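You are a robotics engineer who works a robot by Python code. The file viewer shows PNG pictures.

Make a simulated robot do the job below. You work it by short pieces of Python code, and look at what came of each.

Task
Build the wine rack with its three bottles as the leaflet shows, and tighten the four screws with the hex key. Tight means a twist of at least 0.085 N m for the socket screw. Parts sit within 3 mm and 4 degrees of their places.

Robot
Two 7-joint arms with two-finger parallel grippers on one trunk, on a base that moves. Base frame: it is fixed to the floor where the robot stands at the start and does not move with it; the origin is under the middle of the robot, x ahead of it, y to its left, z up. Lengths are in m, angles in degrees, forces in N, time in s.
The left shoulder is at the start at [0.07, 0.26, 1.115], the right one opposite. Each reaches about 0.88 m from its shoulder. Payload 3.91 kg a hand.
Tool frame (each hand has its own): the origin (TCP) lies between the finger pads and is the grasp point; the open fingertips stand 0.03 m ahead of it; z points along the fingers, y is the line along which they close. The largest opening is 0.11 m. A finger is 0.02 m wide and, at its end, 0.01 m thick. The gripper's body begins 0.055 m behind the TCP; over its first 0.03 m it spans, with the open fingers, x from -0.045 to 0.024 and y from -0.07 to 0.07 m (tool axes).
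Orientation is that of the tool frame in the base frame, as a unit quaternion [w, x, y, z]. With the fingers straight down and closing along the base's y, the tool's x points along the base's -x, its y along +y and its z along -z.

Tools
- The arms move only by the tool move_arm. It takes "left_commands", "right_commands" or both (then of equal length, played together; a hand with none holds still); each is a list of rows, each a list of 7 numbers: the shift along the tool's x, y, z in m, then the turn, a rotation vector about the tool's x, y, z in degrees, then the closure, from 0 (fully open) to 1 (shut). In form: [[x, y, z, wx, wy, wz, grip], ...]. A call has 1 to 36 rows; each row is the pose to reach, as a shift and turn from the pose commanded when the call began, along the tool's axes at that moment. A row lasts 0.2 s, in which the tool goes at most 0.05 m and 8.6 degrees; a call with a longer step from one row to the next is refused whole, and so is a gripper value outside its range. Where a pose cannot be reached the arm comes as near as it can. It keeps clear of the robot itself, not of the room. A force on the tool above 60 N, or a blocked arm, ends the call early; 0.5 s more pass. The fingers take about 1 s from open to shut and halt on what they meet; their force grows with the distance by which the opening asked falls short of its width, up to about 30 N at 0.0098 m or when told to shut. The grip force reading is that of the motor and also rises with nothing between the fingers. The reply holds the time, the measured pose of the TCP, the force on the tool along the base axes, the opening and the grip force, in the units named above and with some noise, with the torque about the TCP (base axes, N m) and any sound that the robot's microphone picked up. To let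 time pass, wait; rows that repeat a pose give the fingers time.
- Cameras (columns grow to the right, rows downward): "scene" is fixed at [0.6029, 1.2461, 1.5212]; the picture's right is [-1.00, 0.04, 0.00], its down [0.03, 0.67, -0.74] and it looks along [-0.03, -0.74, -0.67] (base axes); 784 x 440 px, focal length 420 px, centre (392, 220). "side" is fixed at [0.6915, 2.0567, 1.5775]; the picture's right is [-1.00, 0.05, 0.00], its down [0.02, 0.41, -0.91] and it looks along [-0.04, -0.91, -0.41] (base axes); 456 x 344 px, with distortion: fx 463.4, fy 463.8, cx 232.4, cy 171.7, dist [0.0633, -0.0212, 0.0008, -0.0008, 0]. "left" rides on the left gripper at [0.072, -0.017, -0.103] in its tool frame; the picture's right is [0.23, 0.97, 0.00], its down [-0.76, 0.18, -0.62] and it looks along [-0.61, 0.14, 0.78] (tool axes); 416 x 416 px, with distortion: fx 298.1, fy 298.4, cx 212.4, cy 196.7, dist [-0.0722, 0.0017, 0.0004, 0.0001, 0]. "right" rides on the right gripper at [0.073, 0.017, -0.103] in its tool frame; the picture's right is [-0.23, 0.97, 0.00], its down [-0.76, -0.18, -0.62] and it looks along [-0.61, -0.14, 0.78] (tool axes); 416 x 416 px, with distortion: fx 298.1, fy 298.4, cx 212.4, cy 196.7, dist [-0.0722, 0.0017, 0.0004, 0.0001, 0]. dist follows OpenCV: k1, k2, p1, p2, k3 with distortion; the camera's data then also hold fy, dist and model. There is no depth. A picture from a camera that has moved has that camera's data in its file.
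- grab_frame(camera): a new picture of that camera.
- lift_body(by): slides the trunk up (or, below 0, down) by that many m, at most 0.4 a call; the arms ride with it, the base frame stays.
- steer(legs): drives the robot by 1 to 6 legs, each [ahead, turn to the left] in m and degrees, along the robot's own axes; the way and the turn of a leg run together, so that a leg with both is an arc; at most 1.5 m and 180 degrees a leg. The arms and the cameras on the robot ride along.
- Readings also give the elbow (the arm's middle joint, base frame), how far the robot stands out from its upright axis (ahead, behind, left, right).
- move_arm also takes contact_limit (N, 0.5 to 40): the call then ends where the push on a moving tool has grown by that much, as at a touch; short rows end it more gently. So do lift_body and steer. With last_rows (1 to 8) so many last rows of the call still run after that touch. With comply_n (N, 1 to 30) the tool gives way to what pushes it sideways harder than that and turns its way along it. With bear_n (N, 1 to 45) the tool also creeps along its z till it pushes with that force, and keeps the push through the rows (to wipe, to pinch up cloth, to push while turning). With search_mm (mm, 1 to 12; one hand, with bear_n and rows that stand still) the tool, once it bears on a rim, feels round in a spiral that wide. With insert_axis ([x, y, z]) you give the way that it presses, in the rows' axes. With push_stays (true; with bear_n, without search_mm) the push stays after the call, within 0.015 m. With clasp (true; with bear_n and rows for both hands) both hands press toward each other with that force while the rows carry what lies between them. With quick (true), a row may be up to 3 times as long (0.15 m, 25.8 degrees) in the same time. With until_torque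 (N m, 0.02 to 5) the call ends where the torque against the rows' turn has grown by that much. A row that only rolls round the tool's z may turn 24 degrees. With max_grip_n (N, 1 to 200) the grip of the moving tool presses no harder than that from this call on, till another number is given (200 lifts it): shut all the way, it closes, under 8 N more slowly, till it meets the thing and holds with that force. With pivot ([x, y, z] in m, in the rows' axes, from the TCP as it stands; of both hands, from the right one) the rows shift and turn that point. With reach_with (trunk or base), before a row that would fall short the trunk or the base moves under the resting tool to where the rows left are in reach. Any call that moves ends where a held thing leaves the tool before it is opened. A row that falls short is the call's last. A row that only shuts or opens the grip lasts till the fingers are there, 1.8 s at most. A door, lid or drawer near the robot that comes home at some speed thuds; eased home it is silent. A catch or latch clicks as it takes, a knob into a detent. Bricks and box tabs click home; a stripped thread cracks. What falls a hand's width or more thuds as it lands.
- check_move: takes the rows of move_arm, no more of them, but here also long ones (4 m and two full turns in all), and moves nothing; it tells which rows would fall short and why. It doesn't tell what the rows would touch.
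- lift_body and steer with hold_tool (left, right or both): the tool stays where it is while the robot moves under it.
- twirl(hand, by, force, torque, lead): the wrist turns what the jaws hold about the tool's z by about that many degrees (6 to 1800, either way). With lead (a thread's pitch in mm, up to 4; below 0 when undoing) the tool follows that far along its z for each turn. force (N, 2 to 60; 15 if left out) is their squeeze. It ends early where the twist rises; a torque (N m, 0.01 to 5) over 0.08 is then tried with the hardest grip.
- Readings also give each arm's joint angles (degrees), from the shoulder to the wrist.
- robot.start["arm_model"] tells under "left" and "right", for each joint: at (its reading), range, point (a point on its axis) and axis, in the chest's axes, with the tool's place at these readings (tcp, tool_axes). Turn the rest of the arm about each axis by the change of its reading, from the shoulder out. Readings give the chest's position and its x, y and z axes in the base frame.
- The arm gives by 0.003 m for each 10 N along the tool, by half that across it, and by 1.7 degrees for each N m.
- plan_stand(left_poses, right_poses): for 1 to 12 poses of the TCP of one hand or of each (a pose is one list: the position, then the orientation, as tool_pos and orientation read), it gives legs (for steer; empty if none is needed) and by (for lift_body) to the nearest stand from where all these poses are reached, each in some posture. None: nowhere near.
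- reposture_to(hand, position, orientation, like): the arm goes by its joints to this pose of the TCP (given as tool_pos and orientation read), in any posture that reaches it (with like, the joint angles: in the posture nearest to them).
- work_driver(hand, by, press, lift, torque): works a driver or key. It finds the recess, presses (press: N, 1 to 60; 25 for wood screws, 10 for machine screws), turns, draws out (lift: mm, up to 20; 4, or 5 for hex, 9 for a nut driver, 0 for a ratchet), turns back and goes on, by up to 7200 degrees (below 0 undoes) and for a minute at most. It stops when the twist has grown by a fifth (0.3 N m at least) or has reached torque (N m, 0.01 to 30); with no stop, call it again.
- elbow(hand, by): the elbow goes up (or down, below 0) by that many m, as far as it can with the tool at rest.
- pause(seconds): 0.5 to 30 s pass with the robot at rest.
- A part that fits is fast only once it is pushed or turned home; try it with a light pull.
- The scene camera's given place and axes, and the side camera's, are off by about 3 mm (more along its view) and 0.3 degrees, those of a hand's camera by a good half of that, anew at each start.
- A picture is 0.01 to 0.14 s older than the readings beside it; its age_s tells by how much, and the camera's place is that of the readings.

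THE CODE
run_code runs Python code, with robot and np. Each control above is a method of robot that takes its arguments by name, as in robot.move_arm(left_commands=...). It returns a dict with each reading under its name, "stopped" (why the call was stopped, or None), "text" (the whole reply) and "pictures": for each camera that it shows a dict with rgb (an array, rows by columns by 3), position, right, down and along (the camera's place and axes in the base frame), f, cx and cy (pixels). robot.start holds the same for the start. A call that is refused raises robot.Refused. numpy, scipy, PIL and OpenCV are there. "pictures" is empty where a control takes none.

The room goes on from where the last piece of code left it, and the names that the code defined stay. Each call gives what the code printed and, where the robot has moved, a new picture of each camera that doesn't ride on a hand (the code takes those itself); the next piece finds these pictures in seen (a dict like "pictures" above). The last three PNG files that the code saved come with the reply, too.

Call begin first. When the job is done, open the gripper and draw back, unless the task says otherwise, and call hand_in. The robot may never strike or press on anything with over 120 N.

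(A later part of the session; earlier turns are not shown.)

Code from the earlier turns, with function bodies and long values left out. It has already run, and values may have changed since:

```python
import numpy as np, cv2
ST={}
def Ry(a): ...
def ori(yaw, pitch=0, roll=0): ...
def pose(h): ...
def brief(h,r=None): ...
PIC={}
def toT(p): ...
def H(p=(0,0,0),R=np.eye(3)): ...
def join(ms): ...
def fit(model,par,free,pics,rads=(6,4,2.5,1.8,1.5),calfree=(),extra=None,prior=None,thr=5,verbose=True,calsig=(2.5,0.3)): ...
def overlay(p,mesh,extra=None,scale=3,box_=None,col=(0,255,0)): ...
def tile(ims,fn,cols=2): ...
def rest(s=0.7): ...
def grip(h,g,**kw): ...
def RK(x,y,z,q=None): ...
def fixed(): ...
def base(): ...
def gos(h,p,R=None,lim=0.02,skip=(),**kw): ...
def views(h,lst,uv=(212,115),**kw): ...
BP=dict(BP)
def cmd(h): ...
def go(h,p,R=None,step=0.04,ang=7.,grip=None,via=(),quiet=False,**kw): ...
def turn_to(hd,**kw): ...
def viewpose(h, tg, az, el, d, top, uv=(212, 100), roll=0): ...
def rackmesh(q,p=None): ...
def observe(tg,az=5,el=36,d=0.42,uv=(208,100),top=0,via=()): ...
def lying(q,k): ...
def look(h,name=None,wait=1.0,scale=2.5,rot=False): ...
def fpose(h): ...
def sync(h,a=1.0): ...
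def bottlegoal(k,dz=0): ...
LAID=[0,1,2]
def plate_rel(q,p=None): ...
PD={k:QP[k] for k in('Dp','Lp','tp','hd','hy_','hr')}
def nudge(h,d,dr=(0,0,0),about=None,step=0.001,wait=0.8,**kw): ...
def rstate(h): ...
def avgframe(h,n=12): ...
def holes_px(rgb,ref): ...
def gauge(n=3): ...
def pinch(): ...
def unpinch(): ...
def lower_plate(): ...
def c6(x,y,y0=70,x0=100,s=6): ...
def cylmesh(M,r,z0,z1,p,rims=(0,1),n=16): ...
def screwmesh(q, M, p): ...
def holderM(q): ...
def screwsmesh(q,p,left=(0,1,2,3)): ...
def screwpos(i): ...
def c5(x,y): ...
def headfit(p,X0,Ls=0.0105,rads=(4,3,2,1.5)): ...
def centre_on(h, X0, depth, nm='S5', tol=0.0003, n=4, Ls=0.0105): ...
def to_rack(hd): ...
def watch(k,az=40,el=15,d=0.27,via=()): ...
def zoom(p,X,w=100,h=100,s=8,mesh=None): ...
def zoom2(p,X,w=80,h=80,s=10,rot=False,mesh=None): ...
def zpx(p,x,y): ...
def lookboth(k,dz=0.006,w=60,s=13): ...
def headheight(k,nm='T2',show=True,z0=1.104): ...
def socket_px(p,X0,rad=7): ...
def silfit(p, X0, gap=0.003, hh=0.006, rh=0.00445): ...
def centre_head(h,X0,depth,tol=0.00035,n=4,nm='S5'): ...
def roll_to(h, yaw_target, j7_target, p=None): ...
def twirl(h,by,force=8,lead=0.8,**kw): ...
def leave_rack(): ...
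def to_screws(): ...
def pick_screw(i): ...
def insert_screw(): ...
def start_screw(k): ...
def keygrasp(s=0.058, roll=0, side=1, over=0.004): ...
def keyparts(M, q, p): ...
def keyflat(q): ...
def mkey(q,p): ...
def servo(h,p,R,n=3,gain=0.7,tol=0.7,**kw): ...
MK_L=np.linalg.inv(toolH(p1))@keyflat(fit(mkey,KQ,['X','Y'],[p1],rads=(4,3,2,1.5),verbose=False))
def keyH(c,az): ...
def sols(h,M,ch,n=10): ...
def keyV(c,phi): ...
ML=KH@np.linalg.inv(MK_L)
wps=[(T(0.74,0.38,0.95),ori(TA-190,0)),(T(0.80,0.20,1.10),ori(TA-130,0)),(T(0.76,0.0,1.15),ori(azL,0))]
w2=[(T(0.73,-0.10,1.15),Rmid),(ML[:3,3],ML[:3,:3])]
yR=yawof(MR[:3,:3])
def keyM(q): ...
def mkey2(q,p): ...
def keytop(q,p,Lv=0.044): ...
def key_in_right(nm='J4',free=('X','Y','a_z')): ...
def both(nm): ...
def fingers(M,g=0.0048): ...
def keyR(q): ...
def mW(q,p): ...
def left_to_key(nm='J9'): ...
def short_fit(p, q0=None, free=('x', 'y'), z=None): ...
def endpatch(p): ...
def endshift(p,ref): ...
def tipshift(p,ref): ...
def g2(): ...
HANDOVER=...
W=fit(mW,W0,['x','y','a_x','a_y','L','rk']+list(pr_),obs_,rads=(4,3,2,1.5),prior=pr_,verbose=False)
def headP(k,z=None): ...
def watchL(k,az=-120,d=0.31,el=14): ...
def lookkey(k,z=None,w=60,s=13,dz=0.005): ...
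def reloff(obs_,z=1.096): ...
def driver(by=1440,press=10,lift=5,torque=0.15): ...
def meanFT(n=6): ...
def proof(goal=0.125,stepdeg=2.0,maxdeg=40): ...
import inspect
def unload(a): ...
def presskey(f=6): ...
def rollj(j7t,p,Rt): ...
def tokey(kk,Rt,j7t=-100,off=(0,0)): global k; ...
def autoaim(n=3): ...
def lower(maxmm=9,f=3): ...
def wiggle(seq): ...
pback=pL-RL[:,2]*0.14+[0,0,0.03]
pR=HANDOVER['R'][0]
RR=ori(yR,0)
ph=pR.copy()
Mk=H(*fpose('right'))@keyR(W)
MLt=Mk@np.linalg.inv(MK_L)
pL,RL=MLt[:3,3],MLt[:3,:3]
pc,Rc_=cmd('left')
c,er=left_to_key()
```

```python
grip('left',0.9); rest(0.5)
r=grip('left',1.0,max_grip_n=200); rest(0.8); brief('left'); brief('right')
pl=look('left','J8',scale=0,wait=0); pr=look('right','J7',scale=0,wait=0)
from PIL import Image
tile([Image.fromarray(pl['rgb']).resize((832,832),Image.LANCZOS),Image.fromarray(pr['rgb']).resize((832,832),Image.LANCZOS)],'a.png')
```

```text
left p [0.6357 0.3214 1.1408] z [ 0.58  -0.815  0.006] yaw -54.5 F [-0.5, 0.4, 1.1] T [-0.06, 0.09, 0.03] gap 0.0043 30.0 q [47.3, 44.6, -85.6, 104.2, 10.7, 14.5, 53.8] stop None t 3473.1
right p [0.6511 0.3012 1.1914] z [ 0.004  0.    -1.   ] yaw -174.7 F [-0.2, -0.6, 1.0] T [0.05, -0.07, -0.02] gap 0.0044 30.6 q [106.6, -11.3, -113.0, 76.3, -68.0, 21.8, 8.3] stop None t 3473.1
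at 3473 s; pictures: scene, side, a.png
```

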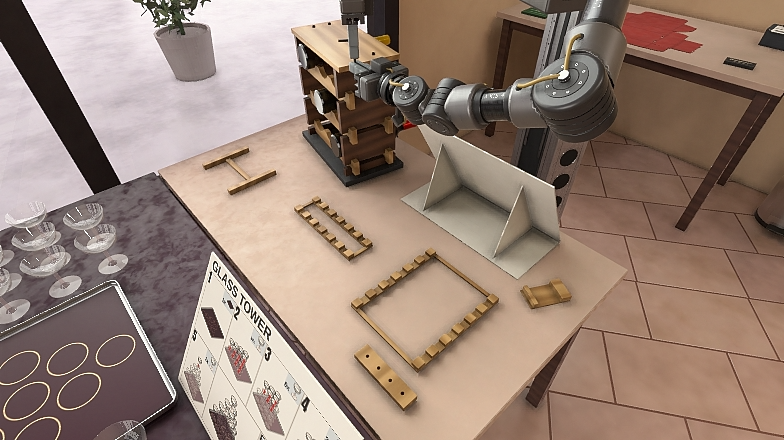

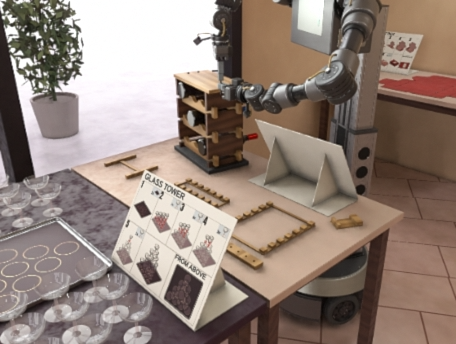

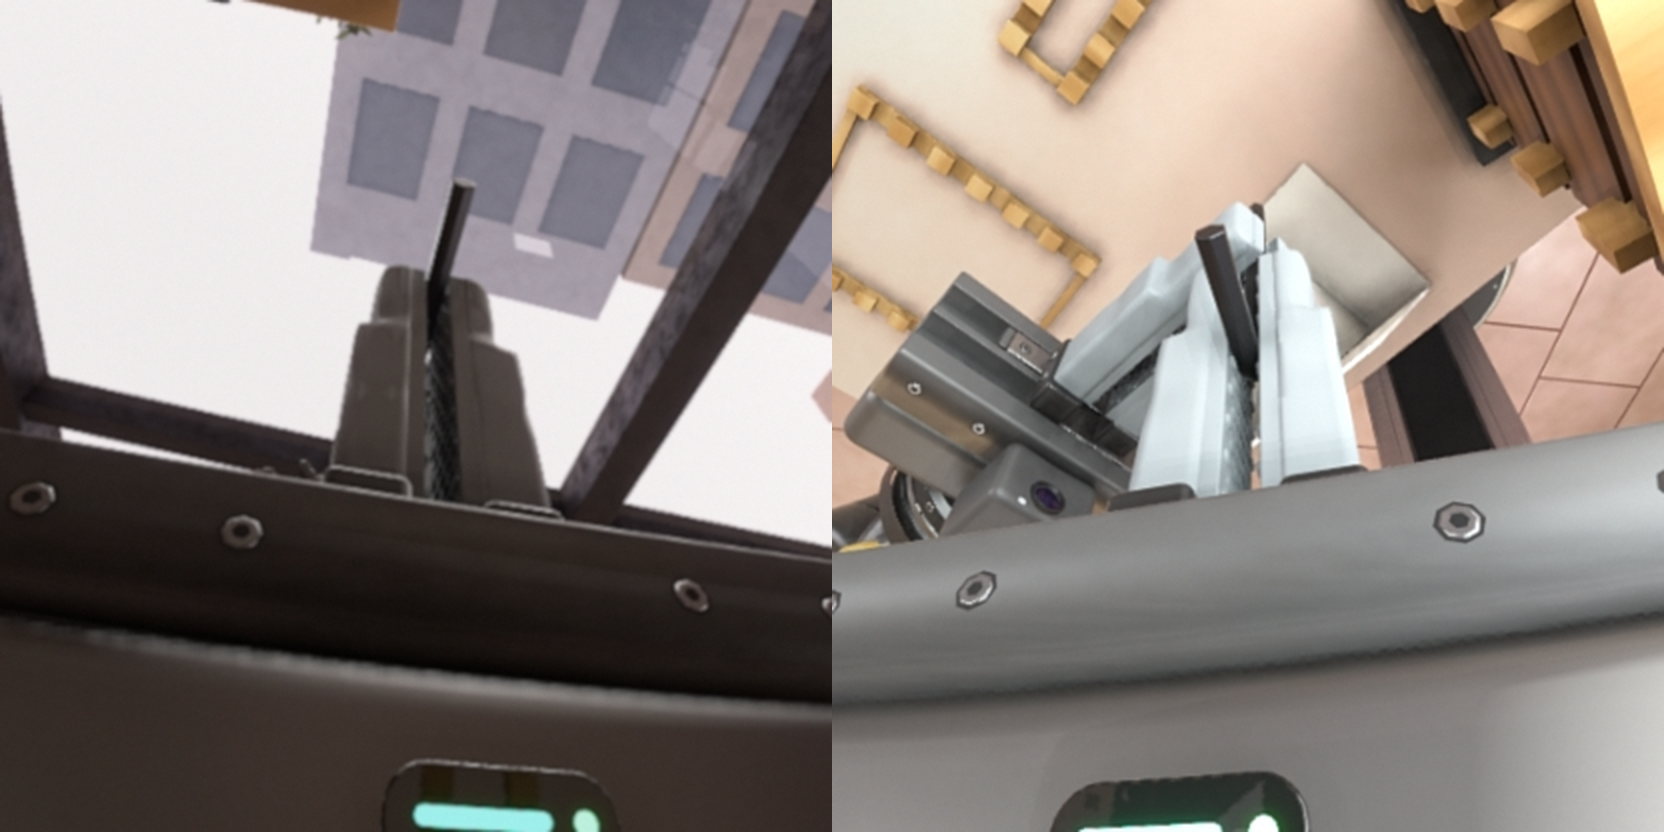

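```python
grip('right',0.93); rest(0.5); grip('right',0.7); rest(0.5); brief('left')
pc,Rc_=cmd('right'); go('right',pc+[0,0,0.05],Rc_,step=0.006,quiet=True,contact_limit=3); rest(0.5); brief('right'); brief('left')
pl=look('left','J8',scale=0,wait=0); pr=look('right','J7',scale=0,wait=0)
print([n for n in PIC][-40:])
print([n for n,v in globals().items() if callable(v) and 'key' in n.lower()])
def kmesh(M,p):
    Rs=M@H((0,0,0),Ry(90)); 
    return join([cylmesh(M,0.0023,0.0,0.0916,p),cylmesh(Rs,0.0023,0.0,0.033,p)])
Mk=H(*fpose('left'))@MK_L
tile([overlay(pl,kmesh(Mk,pl),scale=4,box_=(120,30,320,250)),overlay(pr,kmesh(Mk,pr),scale=4,box_=(110,10,310,230))],'a.png')
```

```text
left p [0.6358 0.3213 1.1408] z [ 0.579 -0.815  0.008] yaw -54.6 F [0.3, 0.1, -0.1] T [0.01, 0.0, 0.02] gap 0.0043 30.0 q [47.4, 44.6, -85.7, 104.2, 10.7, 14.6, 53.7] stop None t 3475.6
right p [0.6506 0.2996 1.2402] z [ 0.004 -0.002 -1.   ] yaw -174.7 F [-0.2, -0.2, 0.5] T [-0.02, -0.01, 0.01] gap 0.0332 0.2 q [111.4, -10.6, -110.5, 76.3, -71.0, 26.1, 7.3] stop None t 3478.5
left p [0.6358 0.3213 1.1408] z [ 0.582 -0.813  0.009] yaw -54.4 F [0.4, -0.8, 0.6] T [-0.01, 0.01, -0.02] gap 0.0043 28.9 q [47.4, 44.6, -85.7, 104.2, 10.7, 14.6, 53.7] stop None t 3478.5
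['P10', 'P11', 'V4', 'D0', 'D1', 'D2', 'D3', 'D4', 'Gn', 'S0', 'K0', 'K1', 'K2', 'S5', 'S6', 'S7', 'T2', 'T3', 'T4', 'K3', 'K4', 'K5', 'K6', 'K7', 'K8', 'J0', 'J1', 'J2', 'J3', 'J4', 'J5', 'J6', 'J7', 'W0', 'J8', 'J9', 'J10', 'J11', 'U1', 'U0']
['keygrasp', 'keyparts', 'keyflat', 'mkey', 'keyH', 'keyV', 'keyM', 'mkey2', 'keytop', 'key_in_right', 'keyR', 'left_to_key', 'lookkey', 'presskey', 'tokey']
at 3479 s; pictures: scene, side, a.png
```

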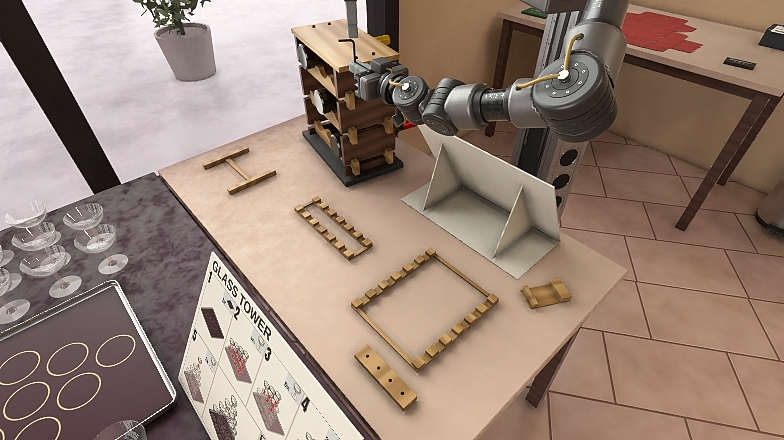

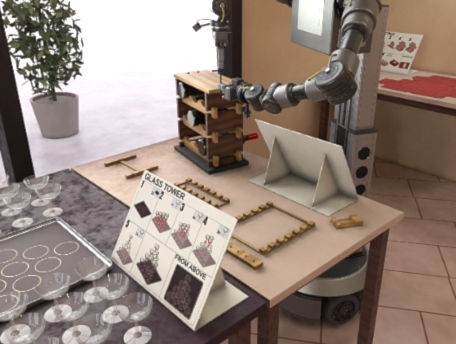

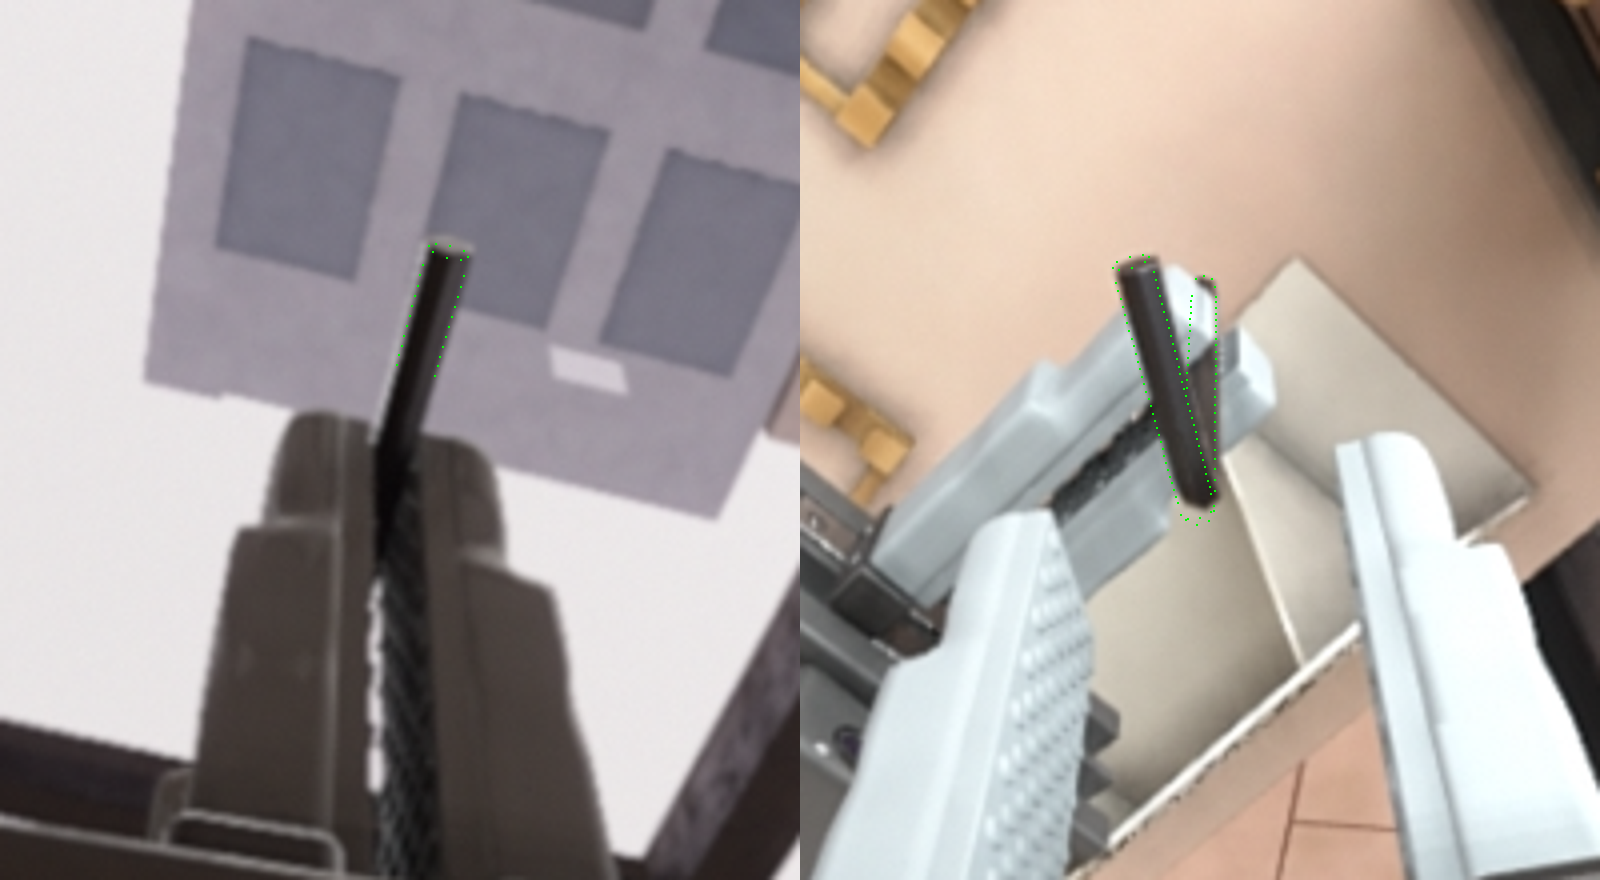

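```python
pc,Rc_=cmd('right'); gos('right',pc+[0,0,0.03],Rc_,quiet=True,grip=0.0)
pc,Rc_=cmd('right'); gos('right',RK(-0.05,-0.1,1.27),Rc_,quiet=True); brief('right')
sync('left')
path=[w2[0],wps[2],wps[1],wps[0]]
for p_,R_ in path:
    gos('left',p_,R_,quiet=True,ang=6,step=0.03); brief('left')
tile([Image.fromarray(PIC[n]['rgb']).resize((600,600),Image.LANCZOS) for n in('K0','K1','K2','K3','K4','K5')],'b.png',3)
tile([Image.fromarray(PIC[n]['rgb']).resize((600,600),Image.LANCZOS) for n in('K6','K7','K8','J0','J1','J2')],'c.png',3)
for n in('K0','K1','K2','K3','K4','K5','K6','K7','K8','J0','J1','J2'): print(n,PIC[n]['tool'][0].round(4) if 'tool' in PIC[n] else None)
```

```text
right p [ 0.7046 -0.1111  1.2685] z [ 0.004 -0.002 -1.   ] yaw -174.7 F [0.6, -0.2, -0.2] T [-0.01, -0.02, 0.0] gap 0.1099 0.1 q [127.5, 47.9, -125.3, 116.5, -73.9, 18.9, -16.5] stop None t 3482.7
left p [0.627  0.3891 1.1513] z [ 0.411 -0.573 -0.709] yaw -54.6 F [-0.4, 0.6, 0.1] T [-0.02, 0.0, -0.02] gap 0.0043 30.3 q [78.4, 48.7, -92.5, 113.9, -37.9, -4.9, 78.1] stop None t 3484.6
left p [0.5867 0.4873 1.1506] z [-0.002  0.005 -1.   ] yaw -54.8 F [0.4, 0.5, -0.5] T [0.01, 0.01, 0.0] gap 0.0043 29.9 q [101.1, 33.8, -111.5, 106.7, -73.0, 4.5, 92.1] stop None t 3486.9
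left p [0.4901 0.6624 1.1007] z [ 0.     0.006 -1.   ] yaw -90.6 F [-0.4, 0.2, 0.4] T [0.02, 0.0, 0.0] gap 0.0043 30.3 q [103.5, 58.8, -125.0, 105.8, -65.8, 0.3, 29.3] stop None t 3489.0
left p [0.3285 0.7681 0.9521] z [-0.001  0.004 -1.   ] yaw -150.6 F [-1.1, 0.3, 0.0] T [0.01, -0.01, 0.0] gap 0.0043 30.2 q [75.7, 77.1, -122.4, 93.3, -43.9, -5.7, -60.8] stop None t 3491.5
K0 [0.2481 0.6685 0.8058]
K1 [0.2239 0.684  0.8068]
K2 [0.1944 0.6735 0.8071]
K3 [0.2746 0.6671 0.7881]
K4 [0.2331 0.6734 0.7609]
K5 [0.2326 0.6747 0.7609]
K6 [0.2326 0.6745 0.7729]
K7 [0.2292 0.6935 0.8229]
K8 [0.6359 0.3164 1.1388]
J0 [0.6506 0.2943 1.2652]
J1 [0.6511 0.2948 1.2647]
J2 [0.6522 0.2949 1.2653]
at 3491 s; pictures: scene, side, b.png, c.png
```

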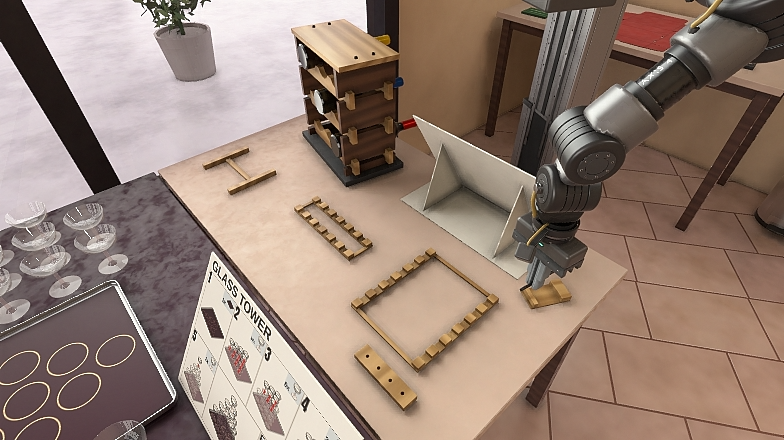

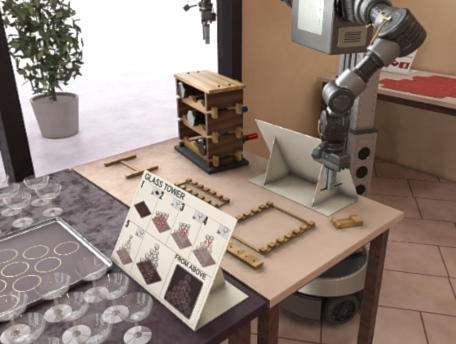

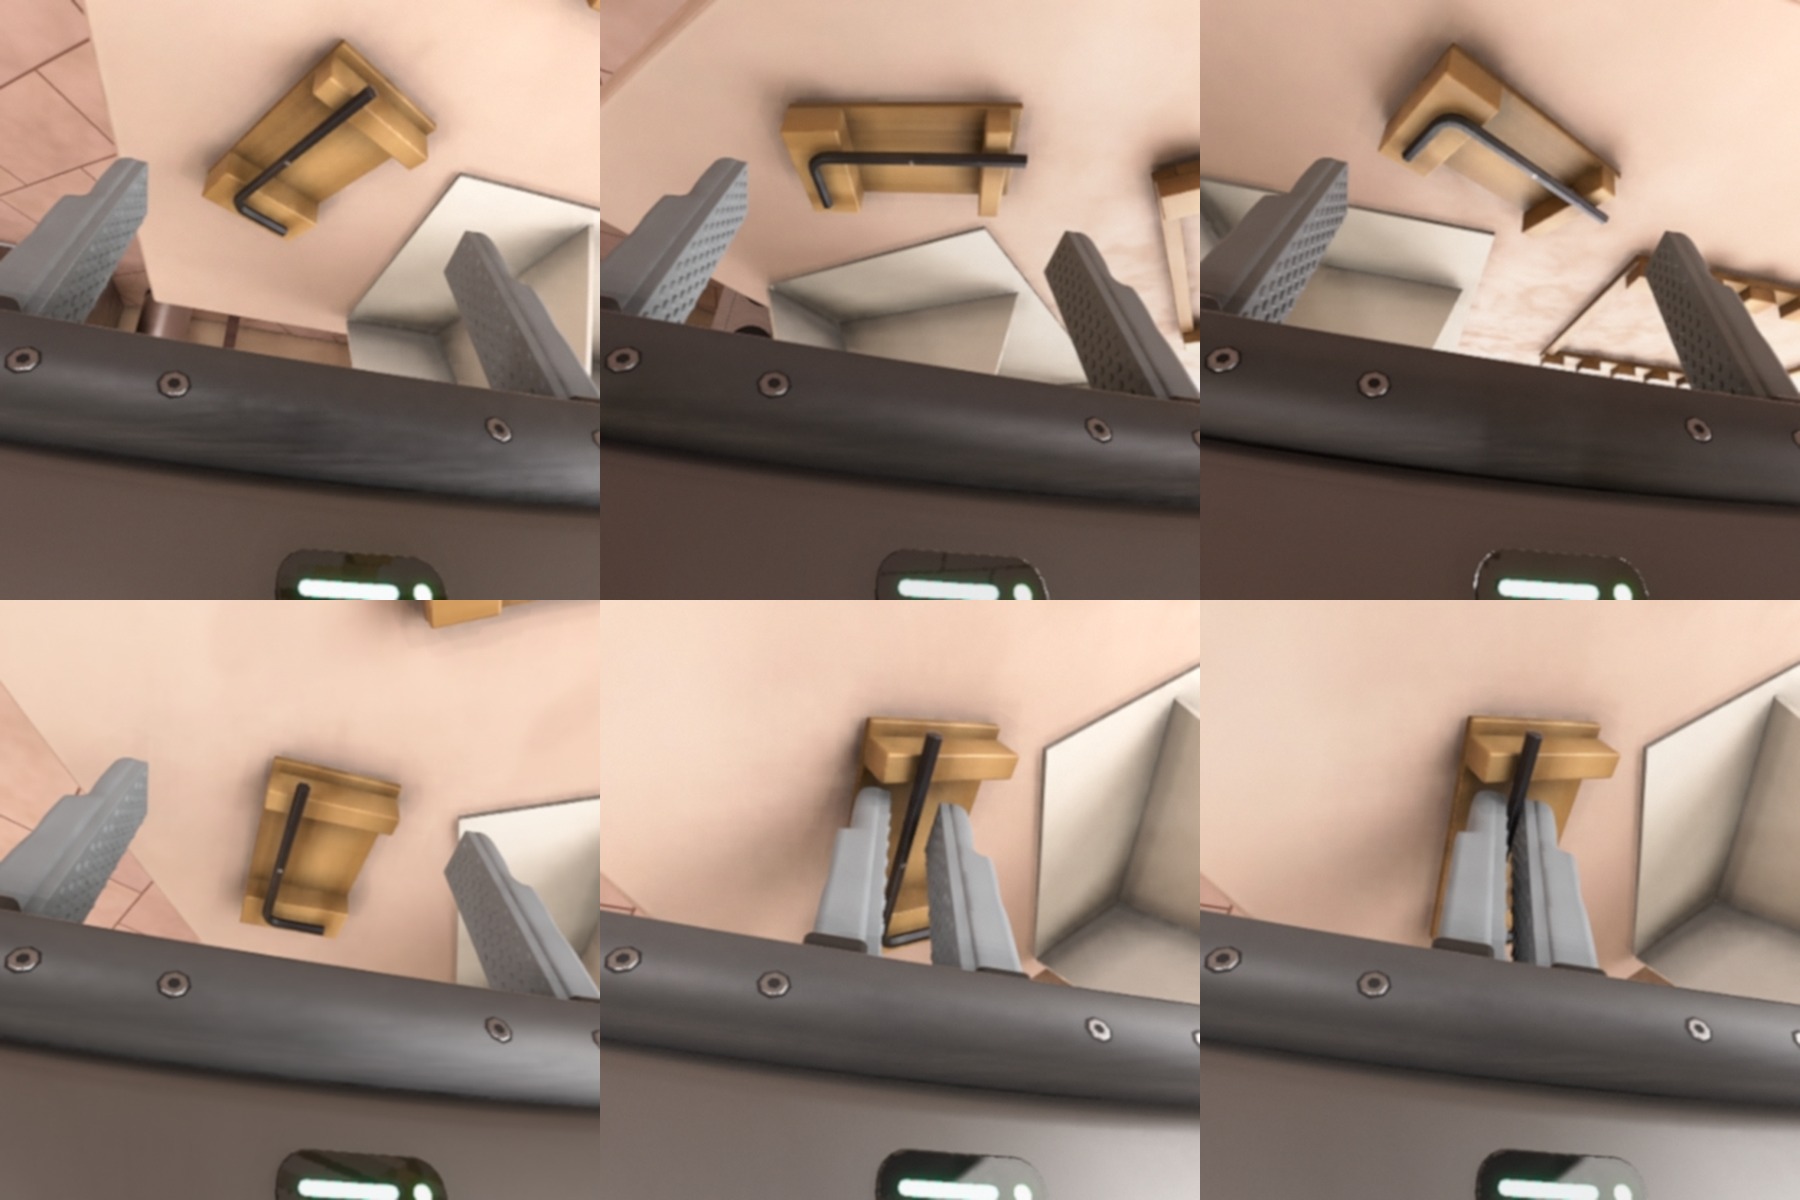

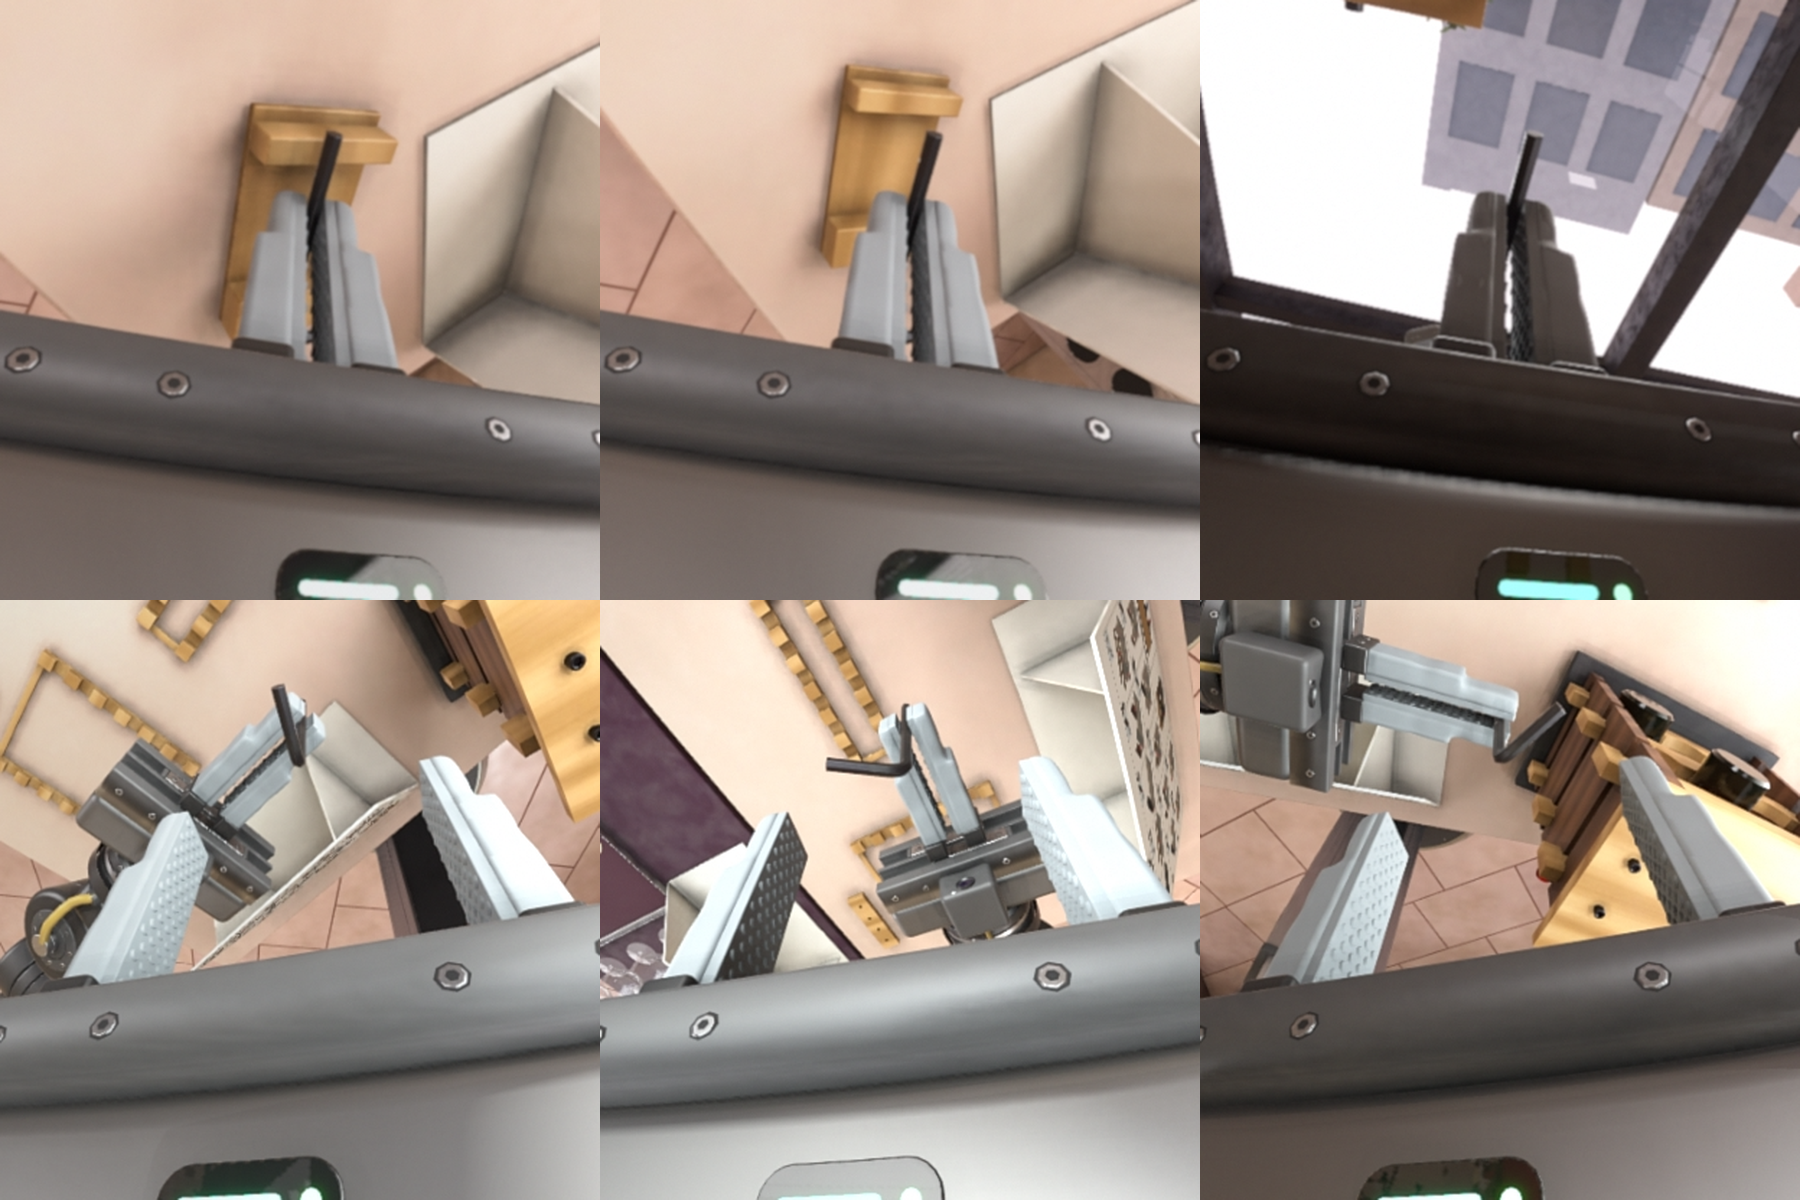

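```python
p7,R7=PIC['K7']['tool']; p6,R6=PIC['K6']['tool']; p5,R5=PIC['K5']['tool']
gos('left',p7+[0.01,0.03,0.05],R7,quiet=True,ang=5,step=0.02,skip=('kholder',),lim=0.012)
gos('left',p7,R7,quiet=True,ang=5,step=0.012,skip=('kholder',),lim=0.012); rest(0.5)
gos('left',p6+[0,0,0.004],R6,quiet=True,ang=5,step=0.008,skip=('kholder',),lim=0.010,contact_limit=3); rest(0.6); brief('left')
pl=look('left','Q0',scale=0,wait=0.5)
def crop(p,b=(130,50,310,260),s=4): return Image.fromarray(p['rgb']).crop(b).resize(((b[2]-b[0])*s,(b[3]-b[1])*s),Image.LANCZOS)
tile([crop(PIC['K6']),crop(pl)],'a.png'); print(pl['tool'][0]-p6)
```

```text
left p [0.2325 0.6758 0.7779] z [ 0.1   -0.489 -0.866] yaw -168.9 F [0.6, 1.6, 0.0] T [0.0, -0.01, 0.0] gap 0.0043 29.9 q [32.1, 60.4, -117.2, 60.9, -2.2, 33.7, -79.2] stop None t 3498.6
[0.0001 0.0004 0.0049]
at 3499 s; pictures: scene, side, a.png
```

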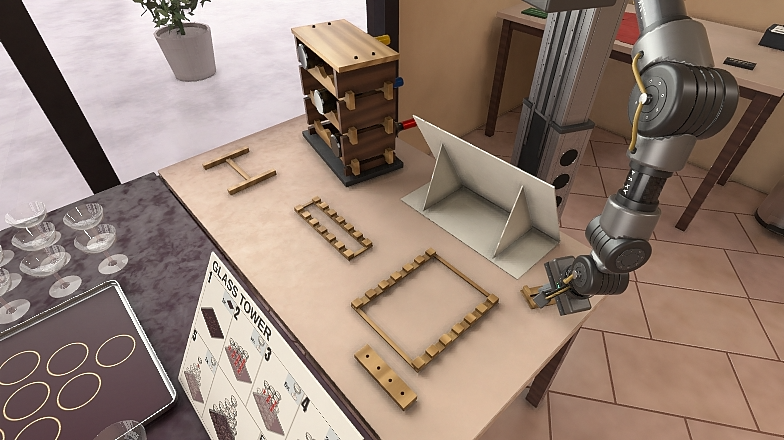

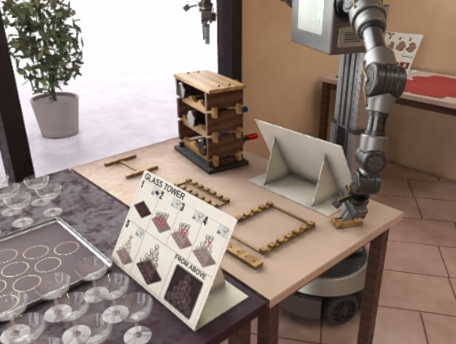

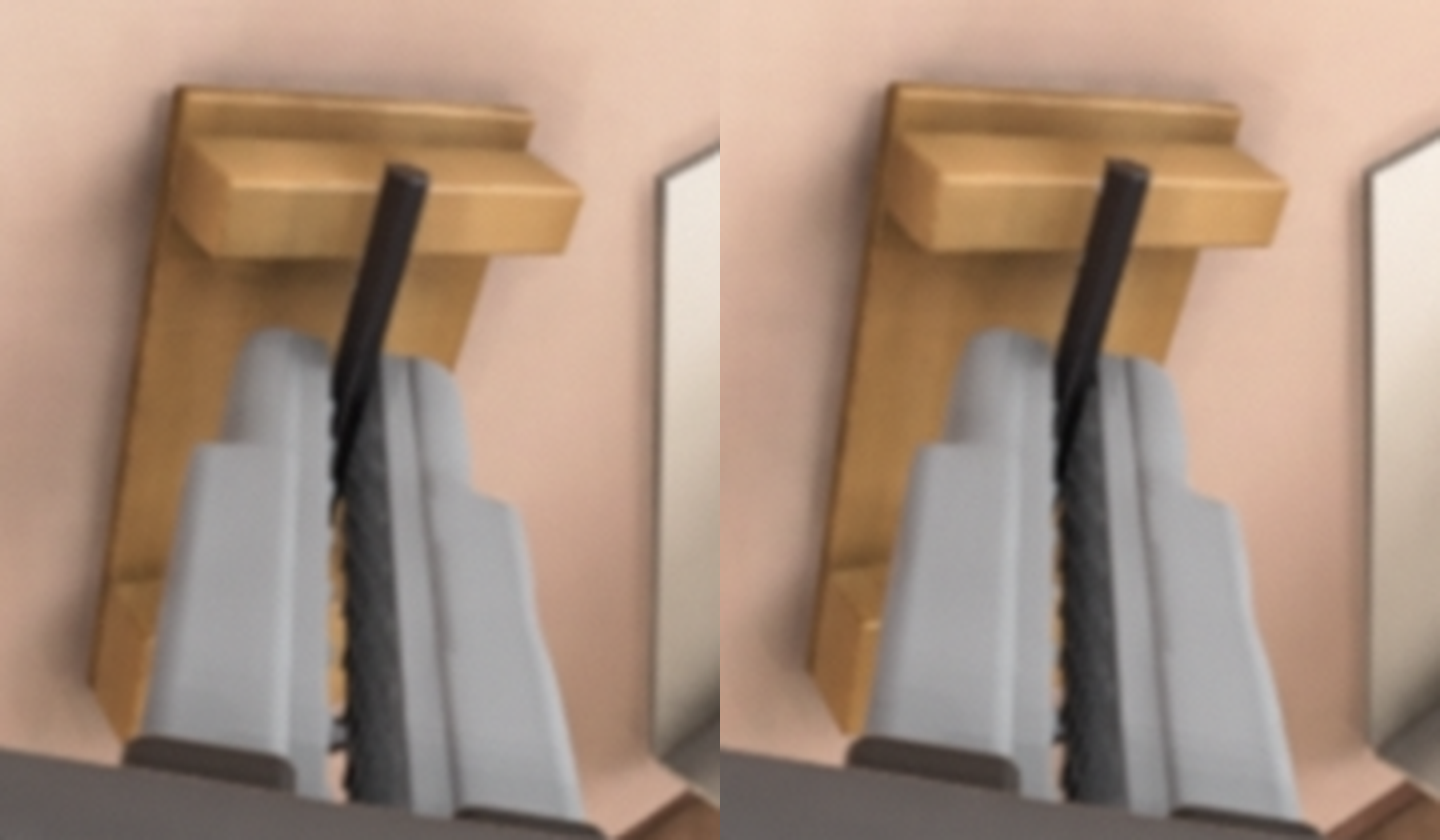

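```python
go('left',p5+[0,0,0.004],R5,quiet=True,step=0.003,contact_limit=2.5); rest(0.6); brief('left')
for i in range(8):
    nudge('left',[0,0,-0.0008],wait=0.6); F=np.array(ST['left_mean force']); print(pose('left')[0].round(4),F,ST['left_ft_torque'])
    if F[2]>1.2: break
pl=look('left','Q1',scale=0,wait=0.5); tile([crop(PIC['K5']),crop(pl)],'a.png'); print(pl['tool'][0]-p5)
```

```text
left p [0.234  0.6754 0.7643] z [ 0.101 -0.489 -0.866] yaw -168.8 F [0.3, 0.0, 0.1] T [0.03, 0.04, 0.02] gap 0.0043 29.9 q [30.3, 58.3, -116.4, 57.1, -1.3, 35.2, -78.7] stop None t 3501.0
[0.234  0.6754 0.7641] [ 0.45  0.04 -0.38] [0.02, -0.02, -0.04]
[0.2342 0.6751 0.7638] [ 0.12  0.07 -0.4 ] [-0.01, 0.01, -0.03]
[0.2338 0.6765 0.7648] [-0.51 -0.16 -0.56] [-0.04, 0.01, -0.01]
[0.2328 0.6771 0.7634] [-0.26 -0.01  0.04] [-0.04, -0.01, 0.0]
[0.2327 0.6769 0.7631] [0.17 0.26 0.48] [-0.03, 0.03, -0.04]
[0.2327 0.677  0.7631] [-0.18  0.26  0.66] [-0.06, 0.05, 0.0]
[0.2327 0.677  0.7626] [0.26 0.27 2.01] [-0.03, 0.08, -0.04]
[0.0001 0.0015 0.0013]
at 3509 s; pictures: scene, side, a.png
```

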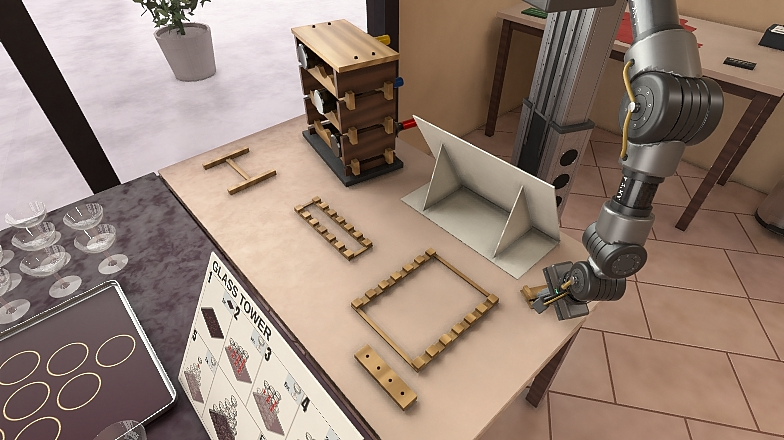

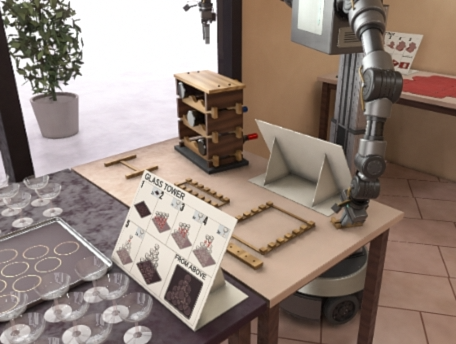

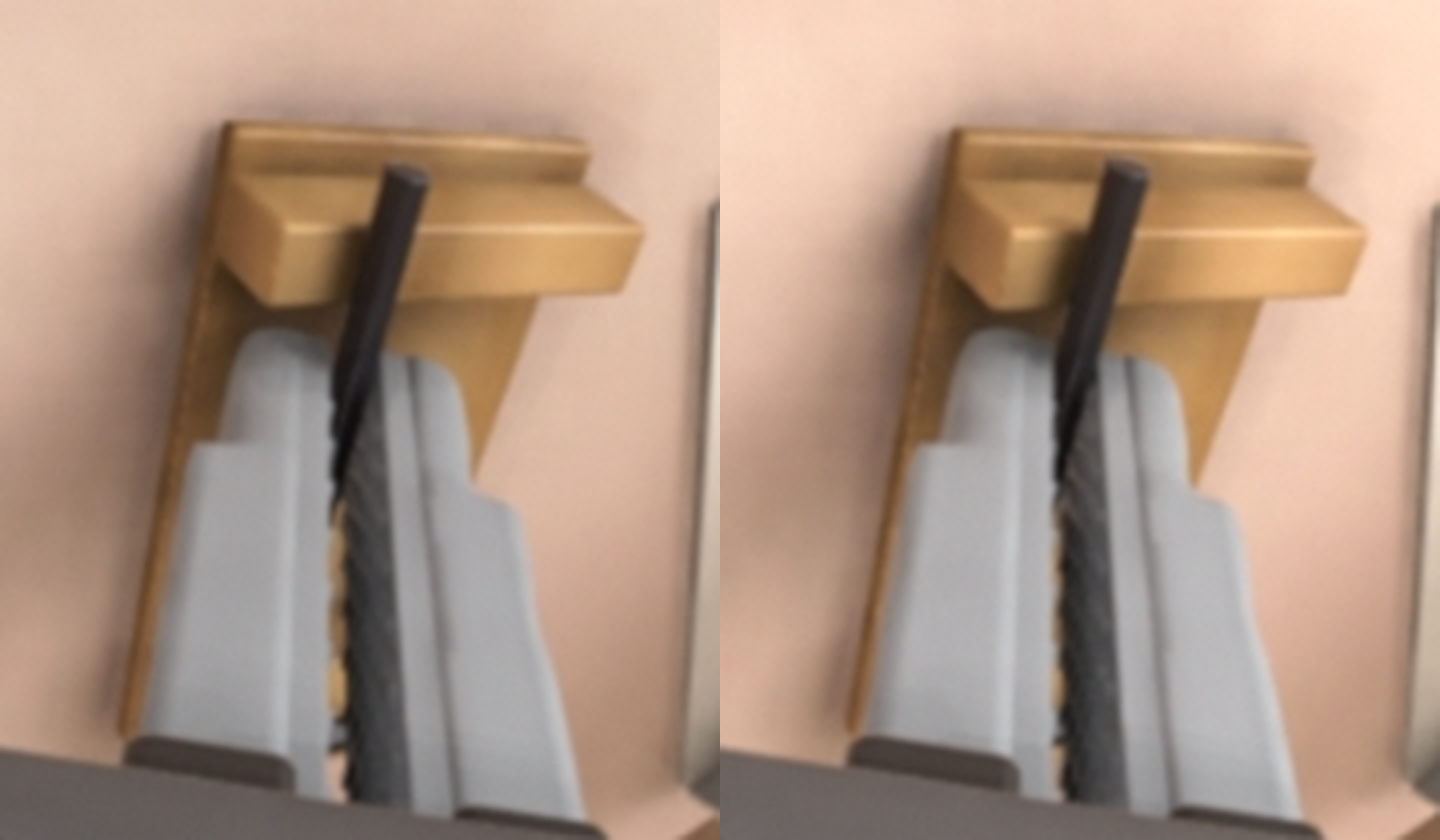

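```python
nudge('left',[0,0,0.0006],wait=0.5)
grip('left',0.94); rest(0.5); grip('left',0.87); rest(0.6); brief('left')
pl=look('left','Q2',scale=0,wait=0)
pc,Rc_=cmd('left'); go('left',pc-Rc_[:,2]*0.03,Rc_,step=0.003,quiet=True,contact_limit=2); rest(0.5); brief('left')
pl2=look('left','Q3',scale=0,wait=0)
tile([crop(pl,s=3),crop(pl2,s=3),crop(PIC['K4'],s=3)],'a.png',3)
```

```text
left p [0.234  0.6761 0.7619] z [ 0.099 -0.491 -0.865] yaw -168.7 F [0.3, -0.7, 0.3] T [-0.02, 0.02, 0.01] gap 0.0143 0.1 q [29.7, 57.6, -116.1, 55.7, -1.1, 35.8, -78.5] stop None t 3512.2
left p [0.2301 0.6912 0.7869] z [ 0.099 -0.491 -0.865] yaw -168.7 F [-0.6, -0.2, -0.2] T [-0.01, -0.01, -0.02] gap 0.0143 0.1 q [33.0, 61.8, -117.4, 60.4, -3.1, 35.7, -80.0] stop None t 3515.1
at 3515 s; pictures: scene, side, a.png
```

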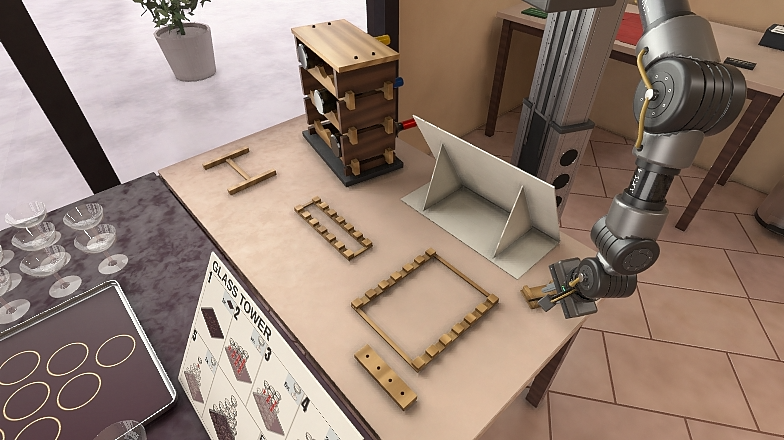

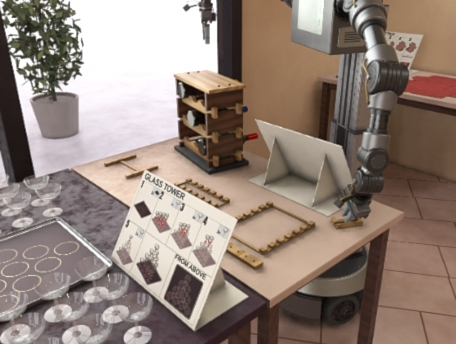

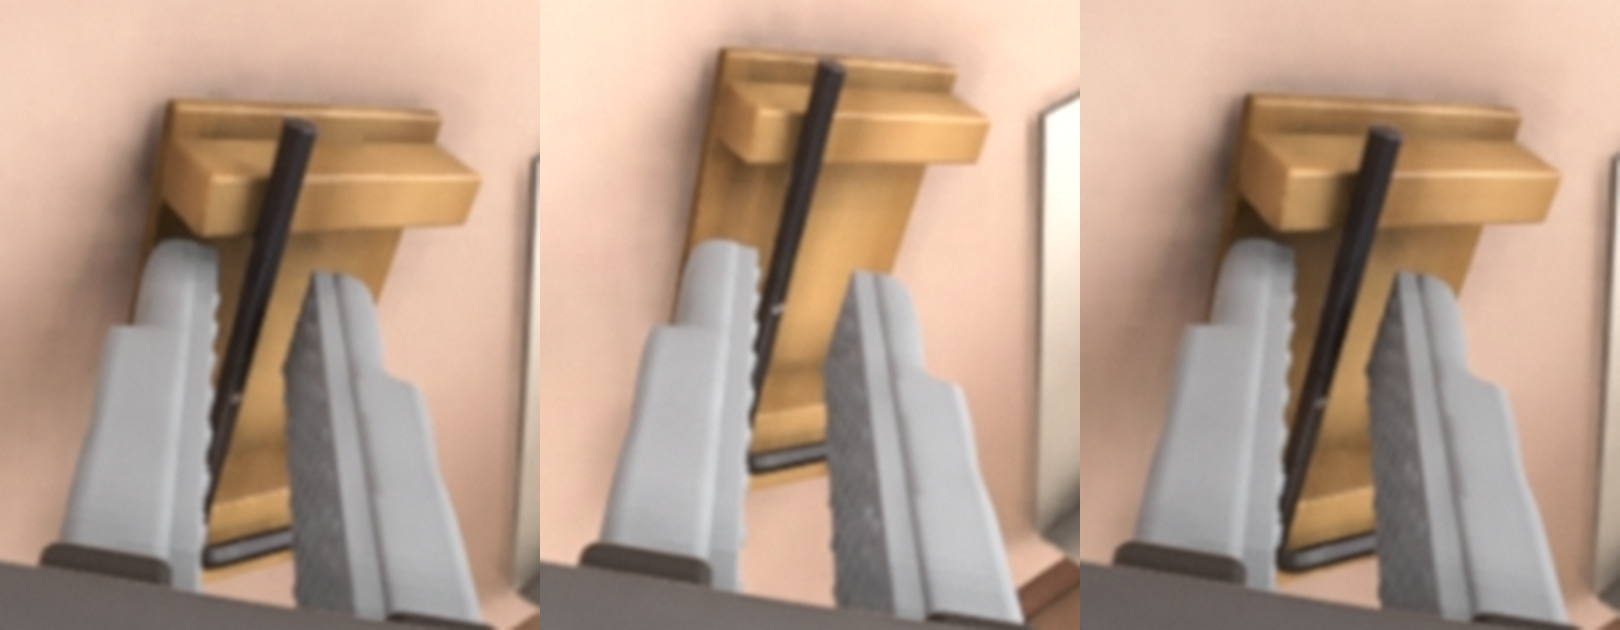

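```python
gos('left',p7+[0.01,0.03,0.05],R7,quiet=True,ang=5,step=0.015,skip=('kholder',),lim=0.012)
gos('left',wps[0][0],wps[0][1],quiet=True,ang=6,step=0.03,grip=0.0)
pl=look('left','Q4',scale=0,wait=0.5)
gos('left',wps[1][0],wps[1][1],quiet=True,ang=6,step=0.03); brief('left')
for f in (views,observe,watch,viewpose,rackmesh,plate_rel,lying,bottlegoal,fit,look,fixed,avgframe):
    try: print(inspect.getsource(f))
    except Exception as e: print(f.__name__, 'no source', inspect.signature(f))
print({a:(round(b,4) if not hasattr(b,'__len__') else b) for a,b in BP.items()}); print(PD); print(LAID)
print(list(PIC))
Image.fromarray(pl['rgb']).resize((832,832),Image.LANCZOS).save('a.png')
```

```text
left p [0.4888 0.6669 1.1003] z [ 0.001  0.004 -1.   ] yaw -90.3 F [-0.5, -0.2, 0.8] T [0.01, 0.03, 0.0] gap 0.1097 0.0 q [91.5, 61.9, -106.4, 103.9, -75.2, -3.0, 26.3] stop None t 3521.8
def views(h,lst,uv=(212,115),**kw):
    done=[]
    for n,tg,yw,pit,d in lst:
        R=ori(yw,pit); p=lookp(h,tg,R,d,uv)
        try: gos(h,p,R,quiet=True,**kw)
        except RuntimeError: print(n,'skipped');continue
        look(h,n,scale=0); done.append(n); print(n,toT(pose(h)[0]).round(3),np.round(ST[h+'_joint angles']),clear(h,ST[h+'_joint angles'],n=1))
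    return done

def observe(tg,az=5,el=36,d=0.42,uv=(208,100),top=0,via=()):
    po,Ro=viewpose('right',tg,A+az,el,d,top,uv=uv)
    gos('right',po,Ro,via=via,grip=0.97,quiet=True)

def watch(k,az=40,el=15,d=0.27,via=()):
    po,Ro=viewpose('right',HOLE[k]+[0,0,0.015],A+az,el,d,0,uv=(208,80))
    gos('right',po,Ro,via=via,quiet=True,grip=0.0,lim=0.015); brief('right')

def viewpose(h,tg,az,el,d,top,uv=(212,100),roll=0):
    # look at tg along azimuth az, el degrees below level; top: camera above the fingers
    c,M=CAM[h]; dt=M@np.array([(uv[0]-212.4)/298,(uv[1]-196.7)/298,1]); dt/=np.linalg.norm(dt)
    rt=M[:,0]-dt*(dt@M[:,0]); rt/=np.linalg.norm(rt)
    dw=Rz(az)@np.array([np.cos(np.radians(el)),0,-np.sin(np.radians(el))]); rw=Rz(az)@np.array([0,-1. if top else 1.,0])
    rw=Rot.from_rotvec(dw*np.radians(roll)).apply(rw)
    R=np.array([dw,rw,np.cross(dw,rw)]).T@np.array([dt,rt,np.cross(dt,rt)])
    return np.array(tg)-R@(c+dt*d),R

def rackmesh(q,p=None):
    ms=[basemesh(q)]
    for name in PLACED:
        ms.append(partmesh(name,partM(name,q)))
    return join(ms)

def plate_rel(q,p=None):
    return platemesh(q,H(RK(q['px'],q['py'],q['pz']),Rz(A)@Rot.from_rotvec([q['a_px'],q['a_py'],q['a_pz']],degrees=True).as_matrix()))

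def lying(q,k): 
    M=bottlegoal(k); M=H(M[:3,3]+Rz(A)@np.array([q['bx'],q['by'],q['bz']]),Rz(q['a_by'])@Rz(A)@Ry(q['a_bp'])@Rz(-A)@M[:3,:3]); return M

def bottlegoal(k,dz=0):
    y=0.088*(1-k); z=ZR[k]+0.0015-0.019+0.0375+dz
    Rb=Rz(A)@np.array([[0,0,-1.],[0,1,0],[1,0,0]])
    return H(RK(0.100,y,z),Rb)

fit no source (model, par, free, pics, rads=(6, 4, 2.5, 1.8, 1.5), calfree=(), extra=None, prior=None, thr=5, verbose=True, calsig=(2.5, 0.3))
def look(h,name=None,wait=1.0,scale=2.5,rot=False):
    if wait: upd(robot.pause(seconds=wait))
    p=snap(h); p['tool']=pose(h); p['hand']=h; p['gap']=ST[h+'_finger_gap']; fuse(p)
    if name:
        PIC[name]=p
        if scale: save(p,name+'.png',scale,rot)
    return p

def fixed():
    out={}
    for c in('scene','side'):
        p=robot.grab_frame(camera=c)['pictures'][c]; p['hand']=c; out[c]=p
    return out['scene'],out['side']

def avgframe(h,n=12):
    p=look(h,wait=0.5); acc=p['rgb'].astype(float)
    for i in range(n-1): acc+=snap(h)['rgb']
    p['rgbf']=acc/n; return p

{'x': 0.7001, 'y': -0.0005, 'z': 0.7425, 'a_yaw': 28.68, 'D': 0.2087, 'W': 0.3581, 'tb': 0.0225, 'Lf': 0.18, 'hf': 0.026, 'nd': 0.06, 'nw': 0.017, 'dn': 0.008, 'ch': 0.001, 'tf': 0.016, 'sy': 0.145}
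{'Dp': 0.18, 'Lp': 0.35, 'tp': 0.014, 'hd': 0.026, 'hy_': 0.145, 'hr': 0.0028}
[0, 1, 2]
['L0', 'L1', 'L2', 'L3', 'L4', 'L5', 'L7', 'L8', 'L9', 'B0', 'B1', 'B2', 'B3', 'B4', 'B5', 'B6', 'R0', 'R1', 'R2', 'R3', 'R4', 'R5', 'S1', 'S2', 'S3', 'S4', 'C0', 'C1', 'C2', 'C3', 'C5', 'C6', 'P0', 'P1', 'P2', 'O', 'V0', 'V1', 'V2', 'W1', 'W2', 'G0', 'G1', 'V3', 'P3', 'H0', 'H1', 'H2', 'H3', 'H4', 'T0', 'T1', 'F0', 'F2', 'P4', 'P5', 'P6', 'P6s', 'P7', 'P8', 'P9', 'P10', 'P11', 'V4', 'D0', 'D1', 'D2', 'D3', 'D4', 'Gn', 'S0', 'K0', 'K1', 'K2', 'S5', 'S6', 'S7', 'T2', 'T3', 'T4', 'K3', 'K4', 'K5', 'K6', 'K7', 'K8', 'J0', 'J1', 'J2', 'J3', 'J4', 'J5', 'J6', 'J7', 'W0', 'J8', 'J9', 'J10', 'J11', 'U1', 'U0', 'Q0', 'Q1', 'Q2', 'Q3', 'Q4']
at 3522 s; pictures: scene, side, a.png
```

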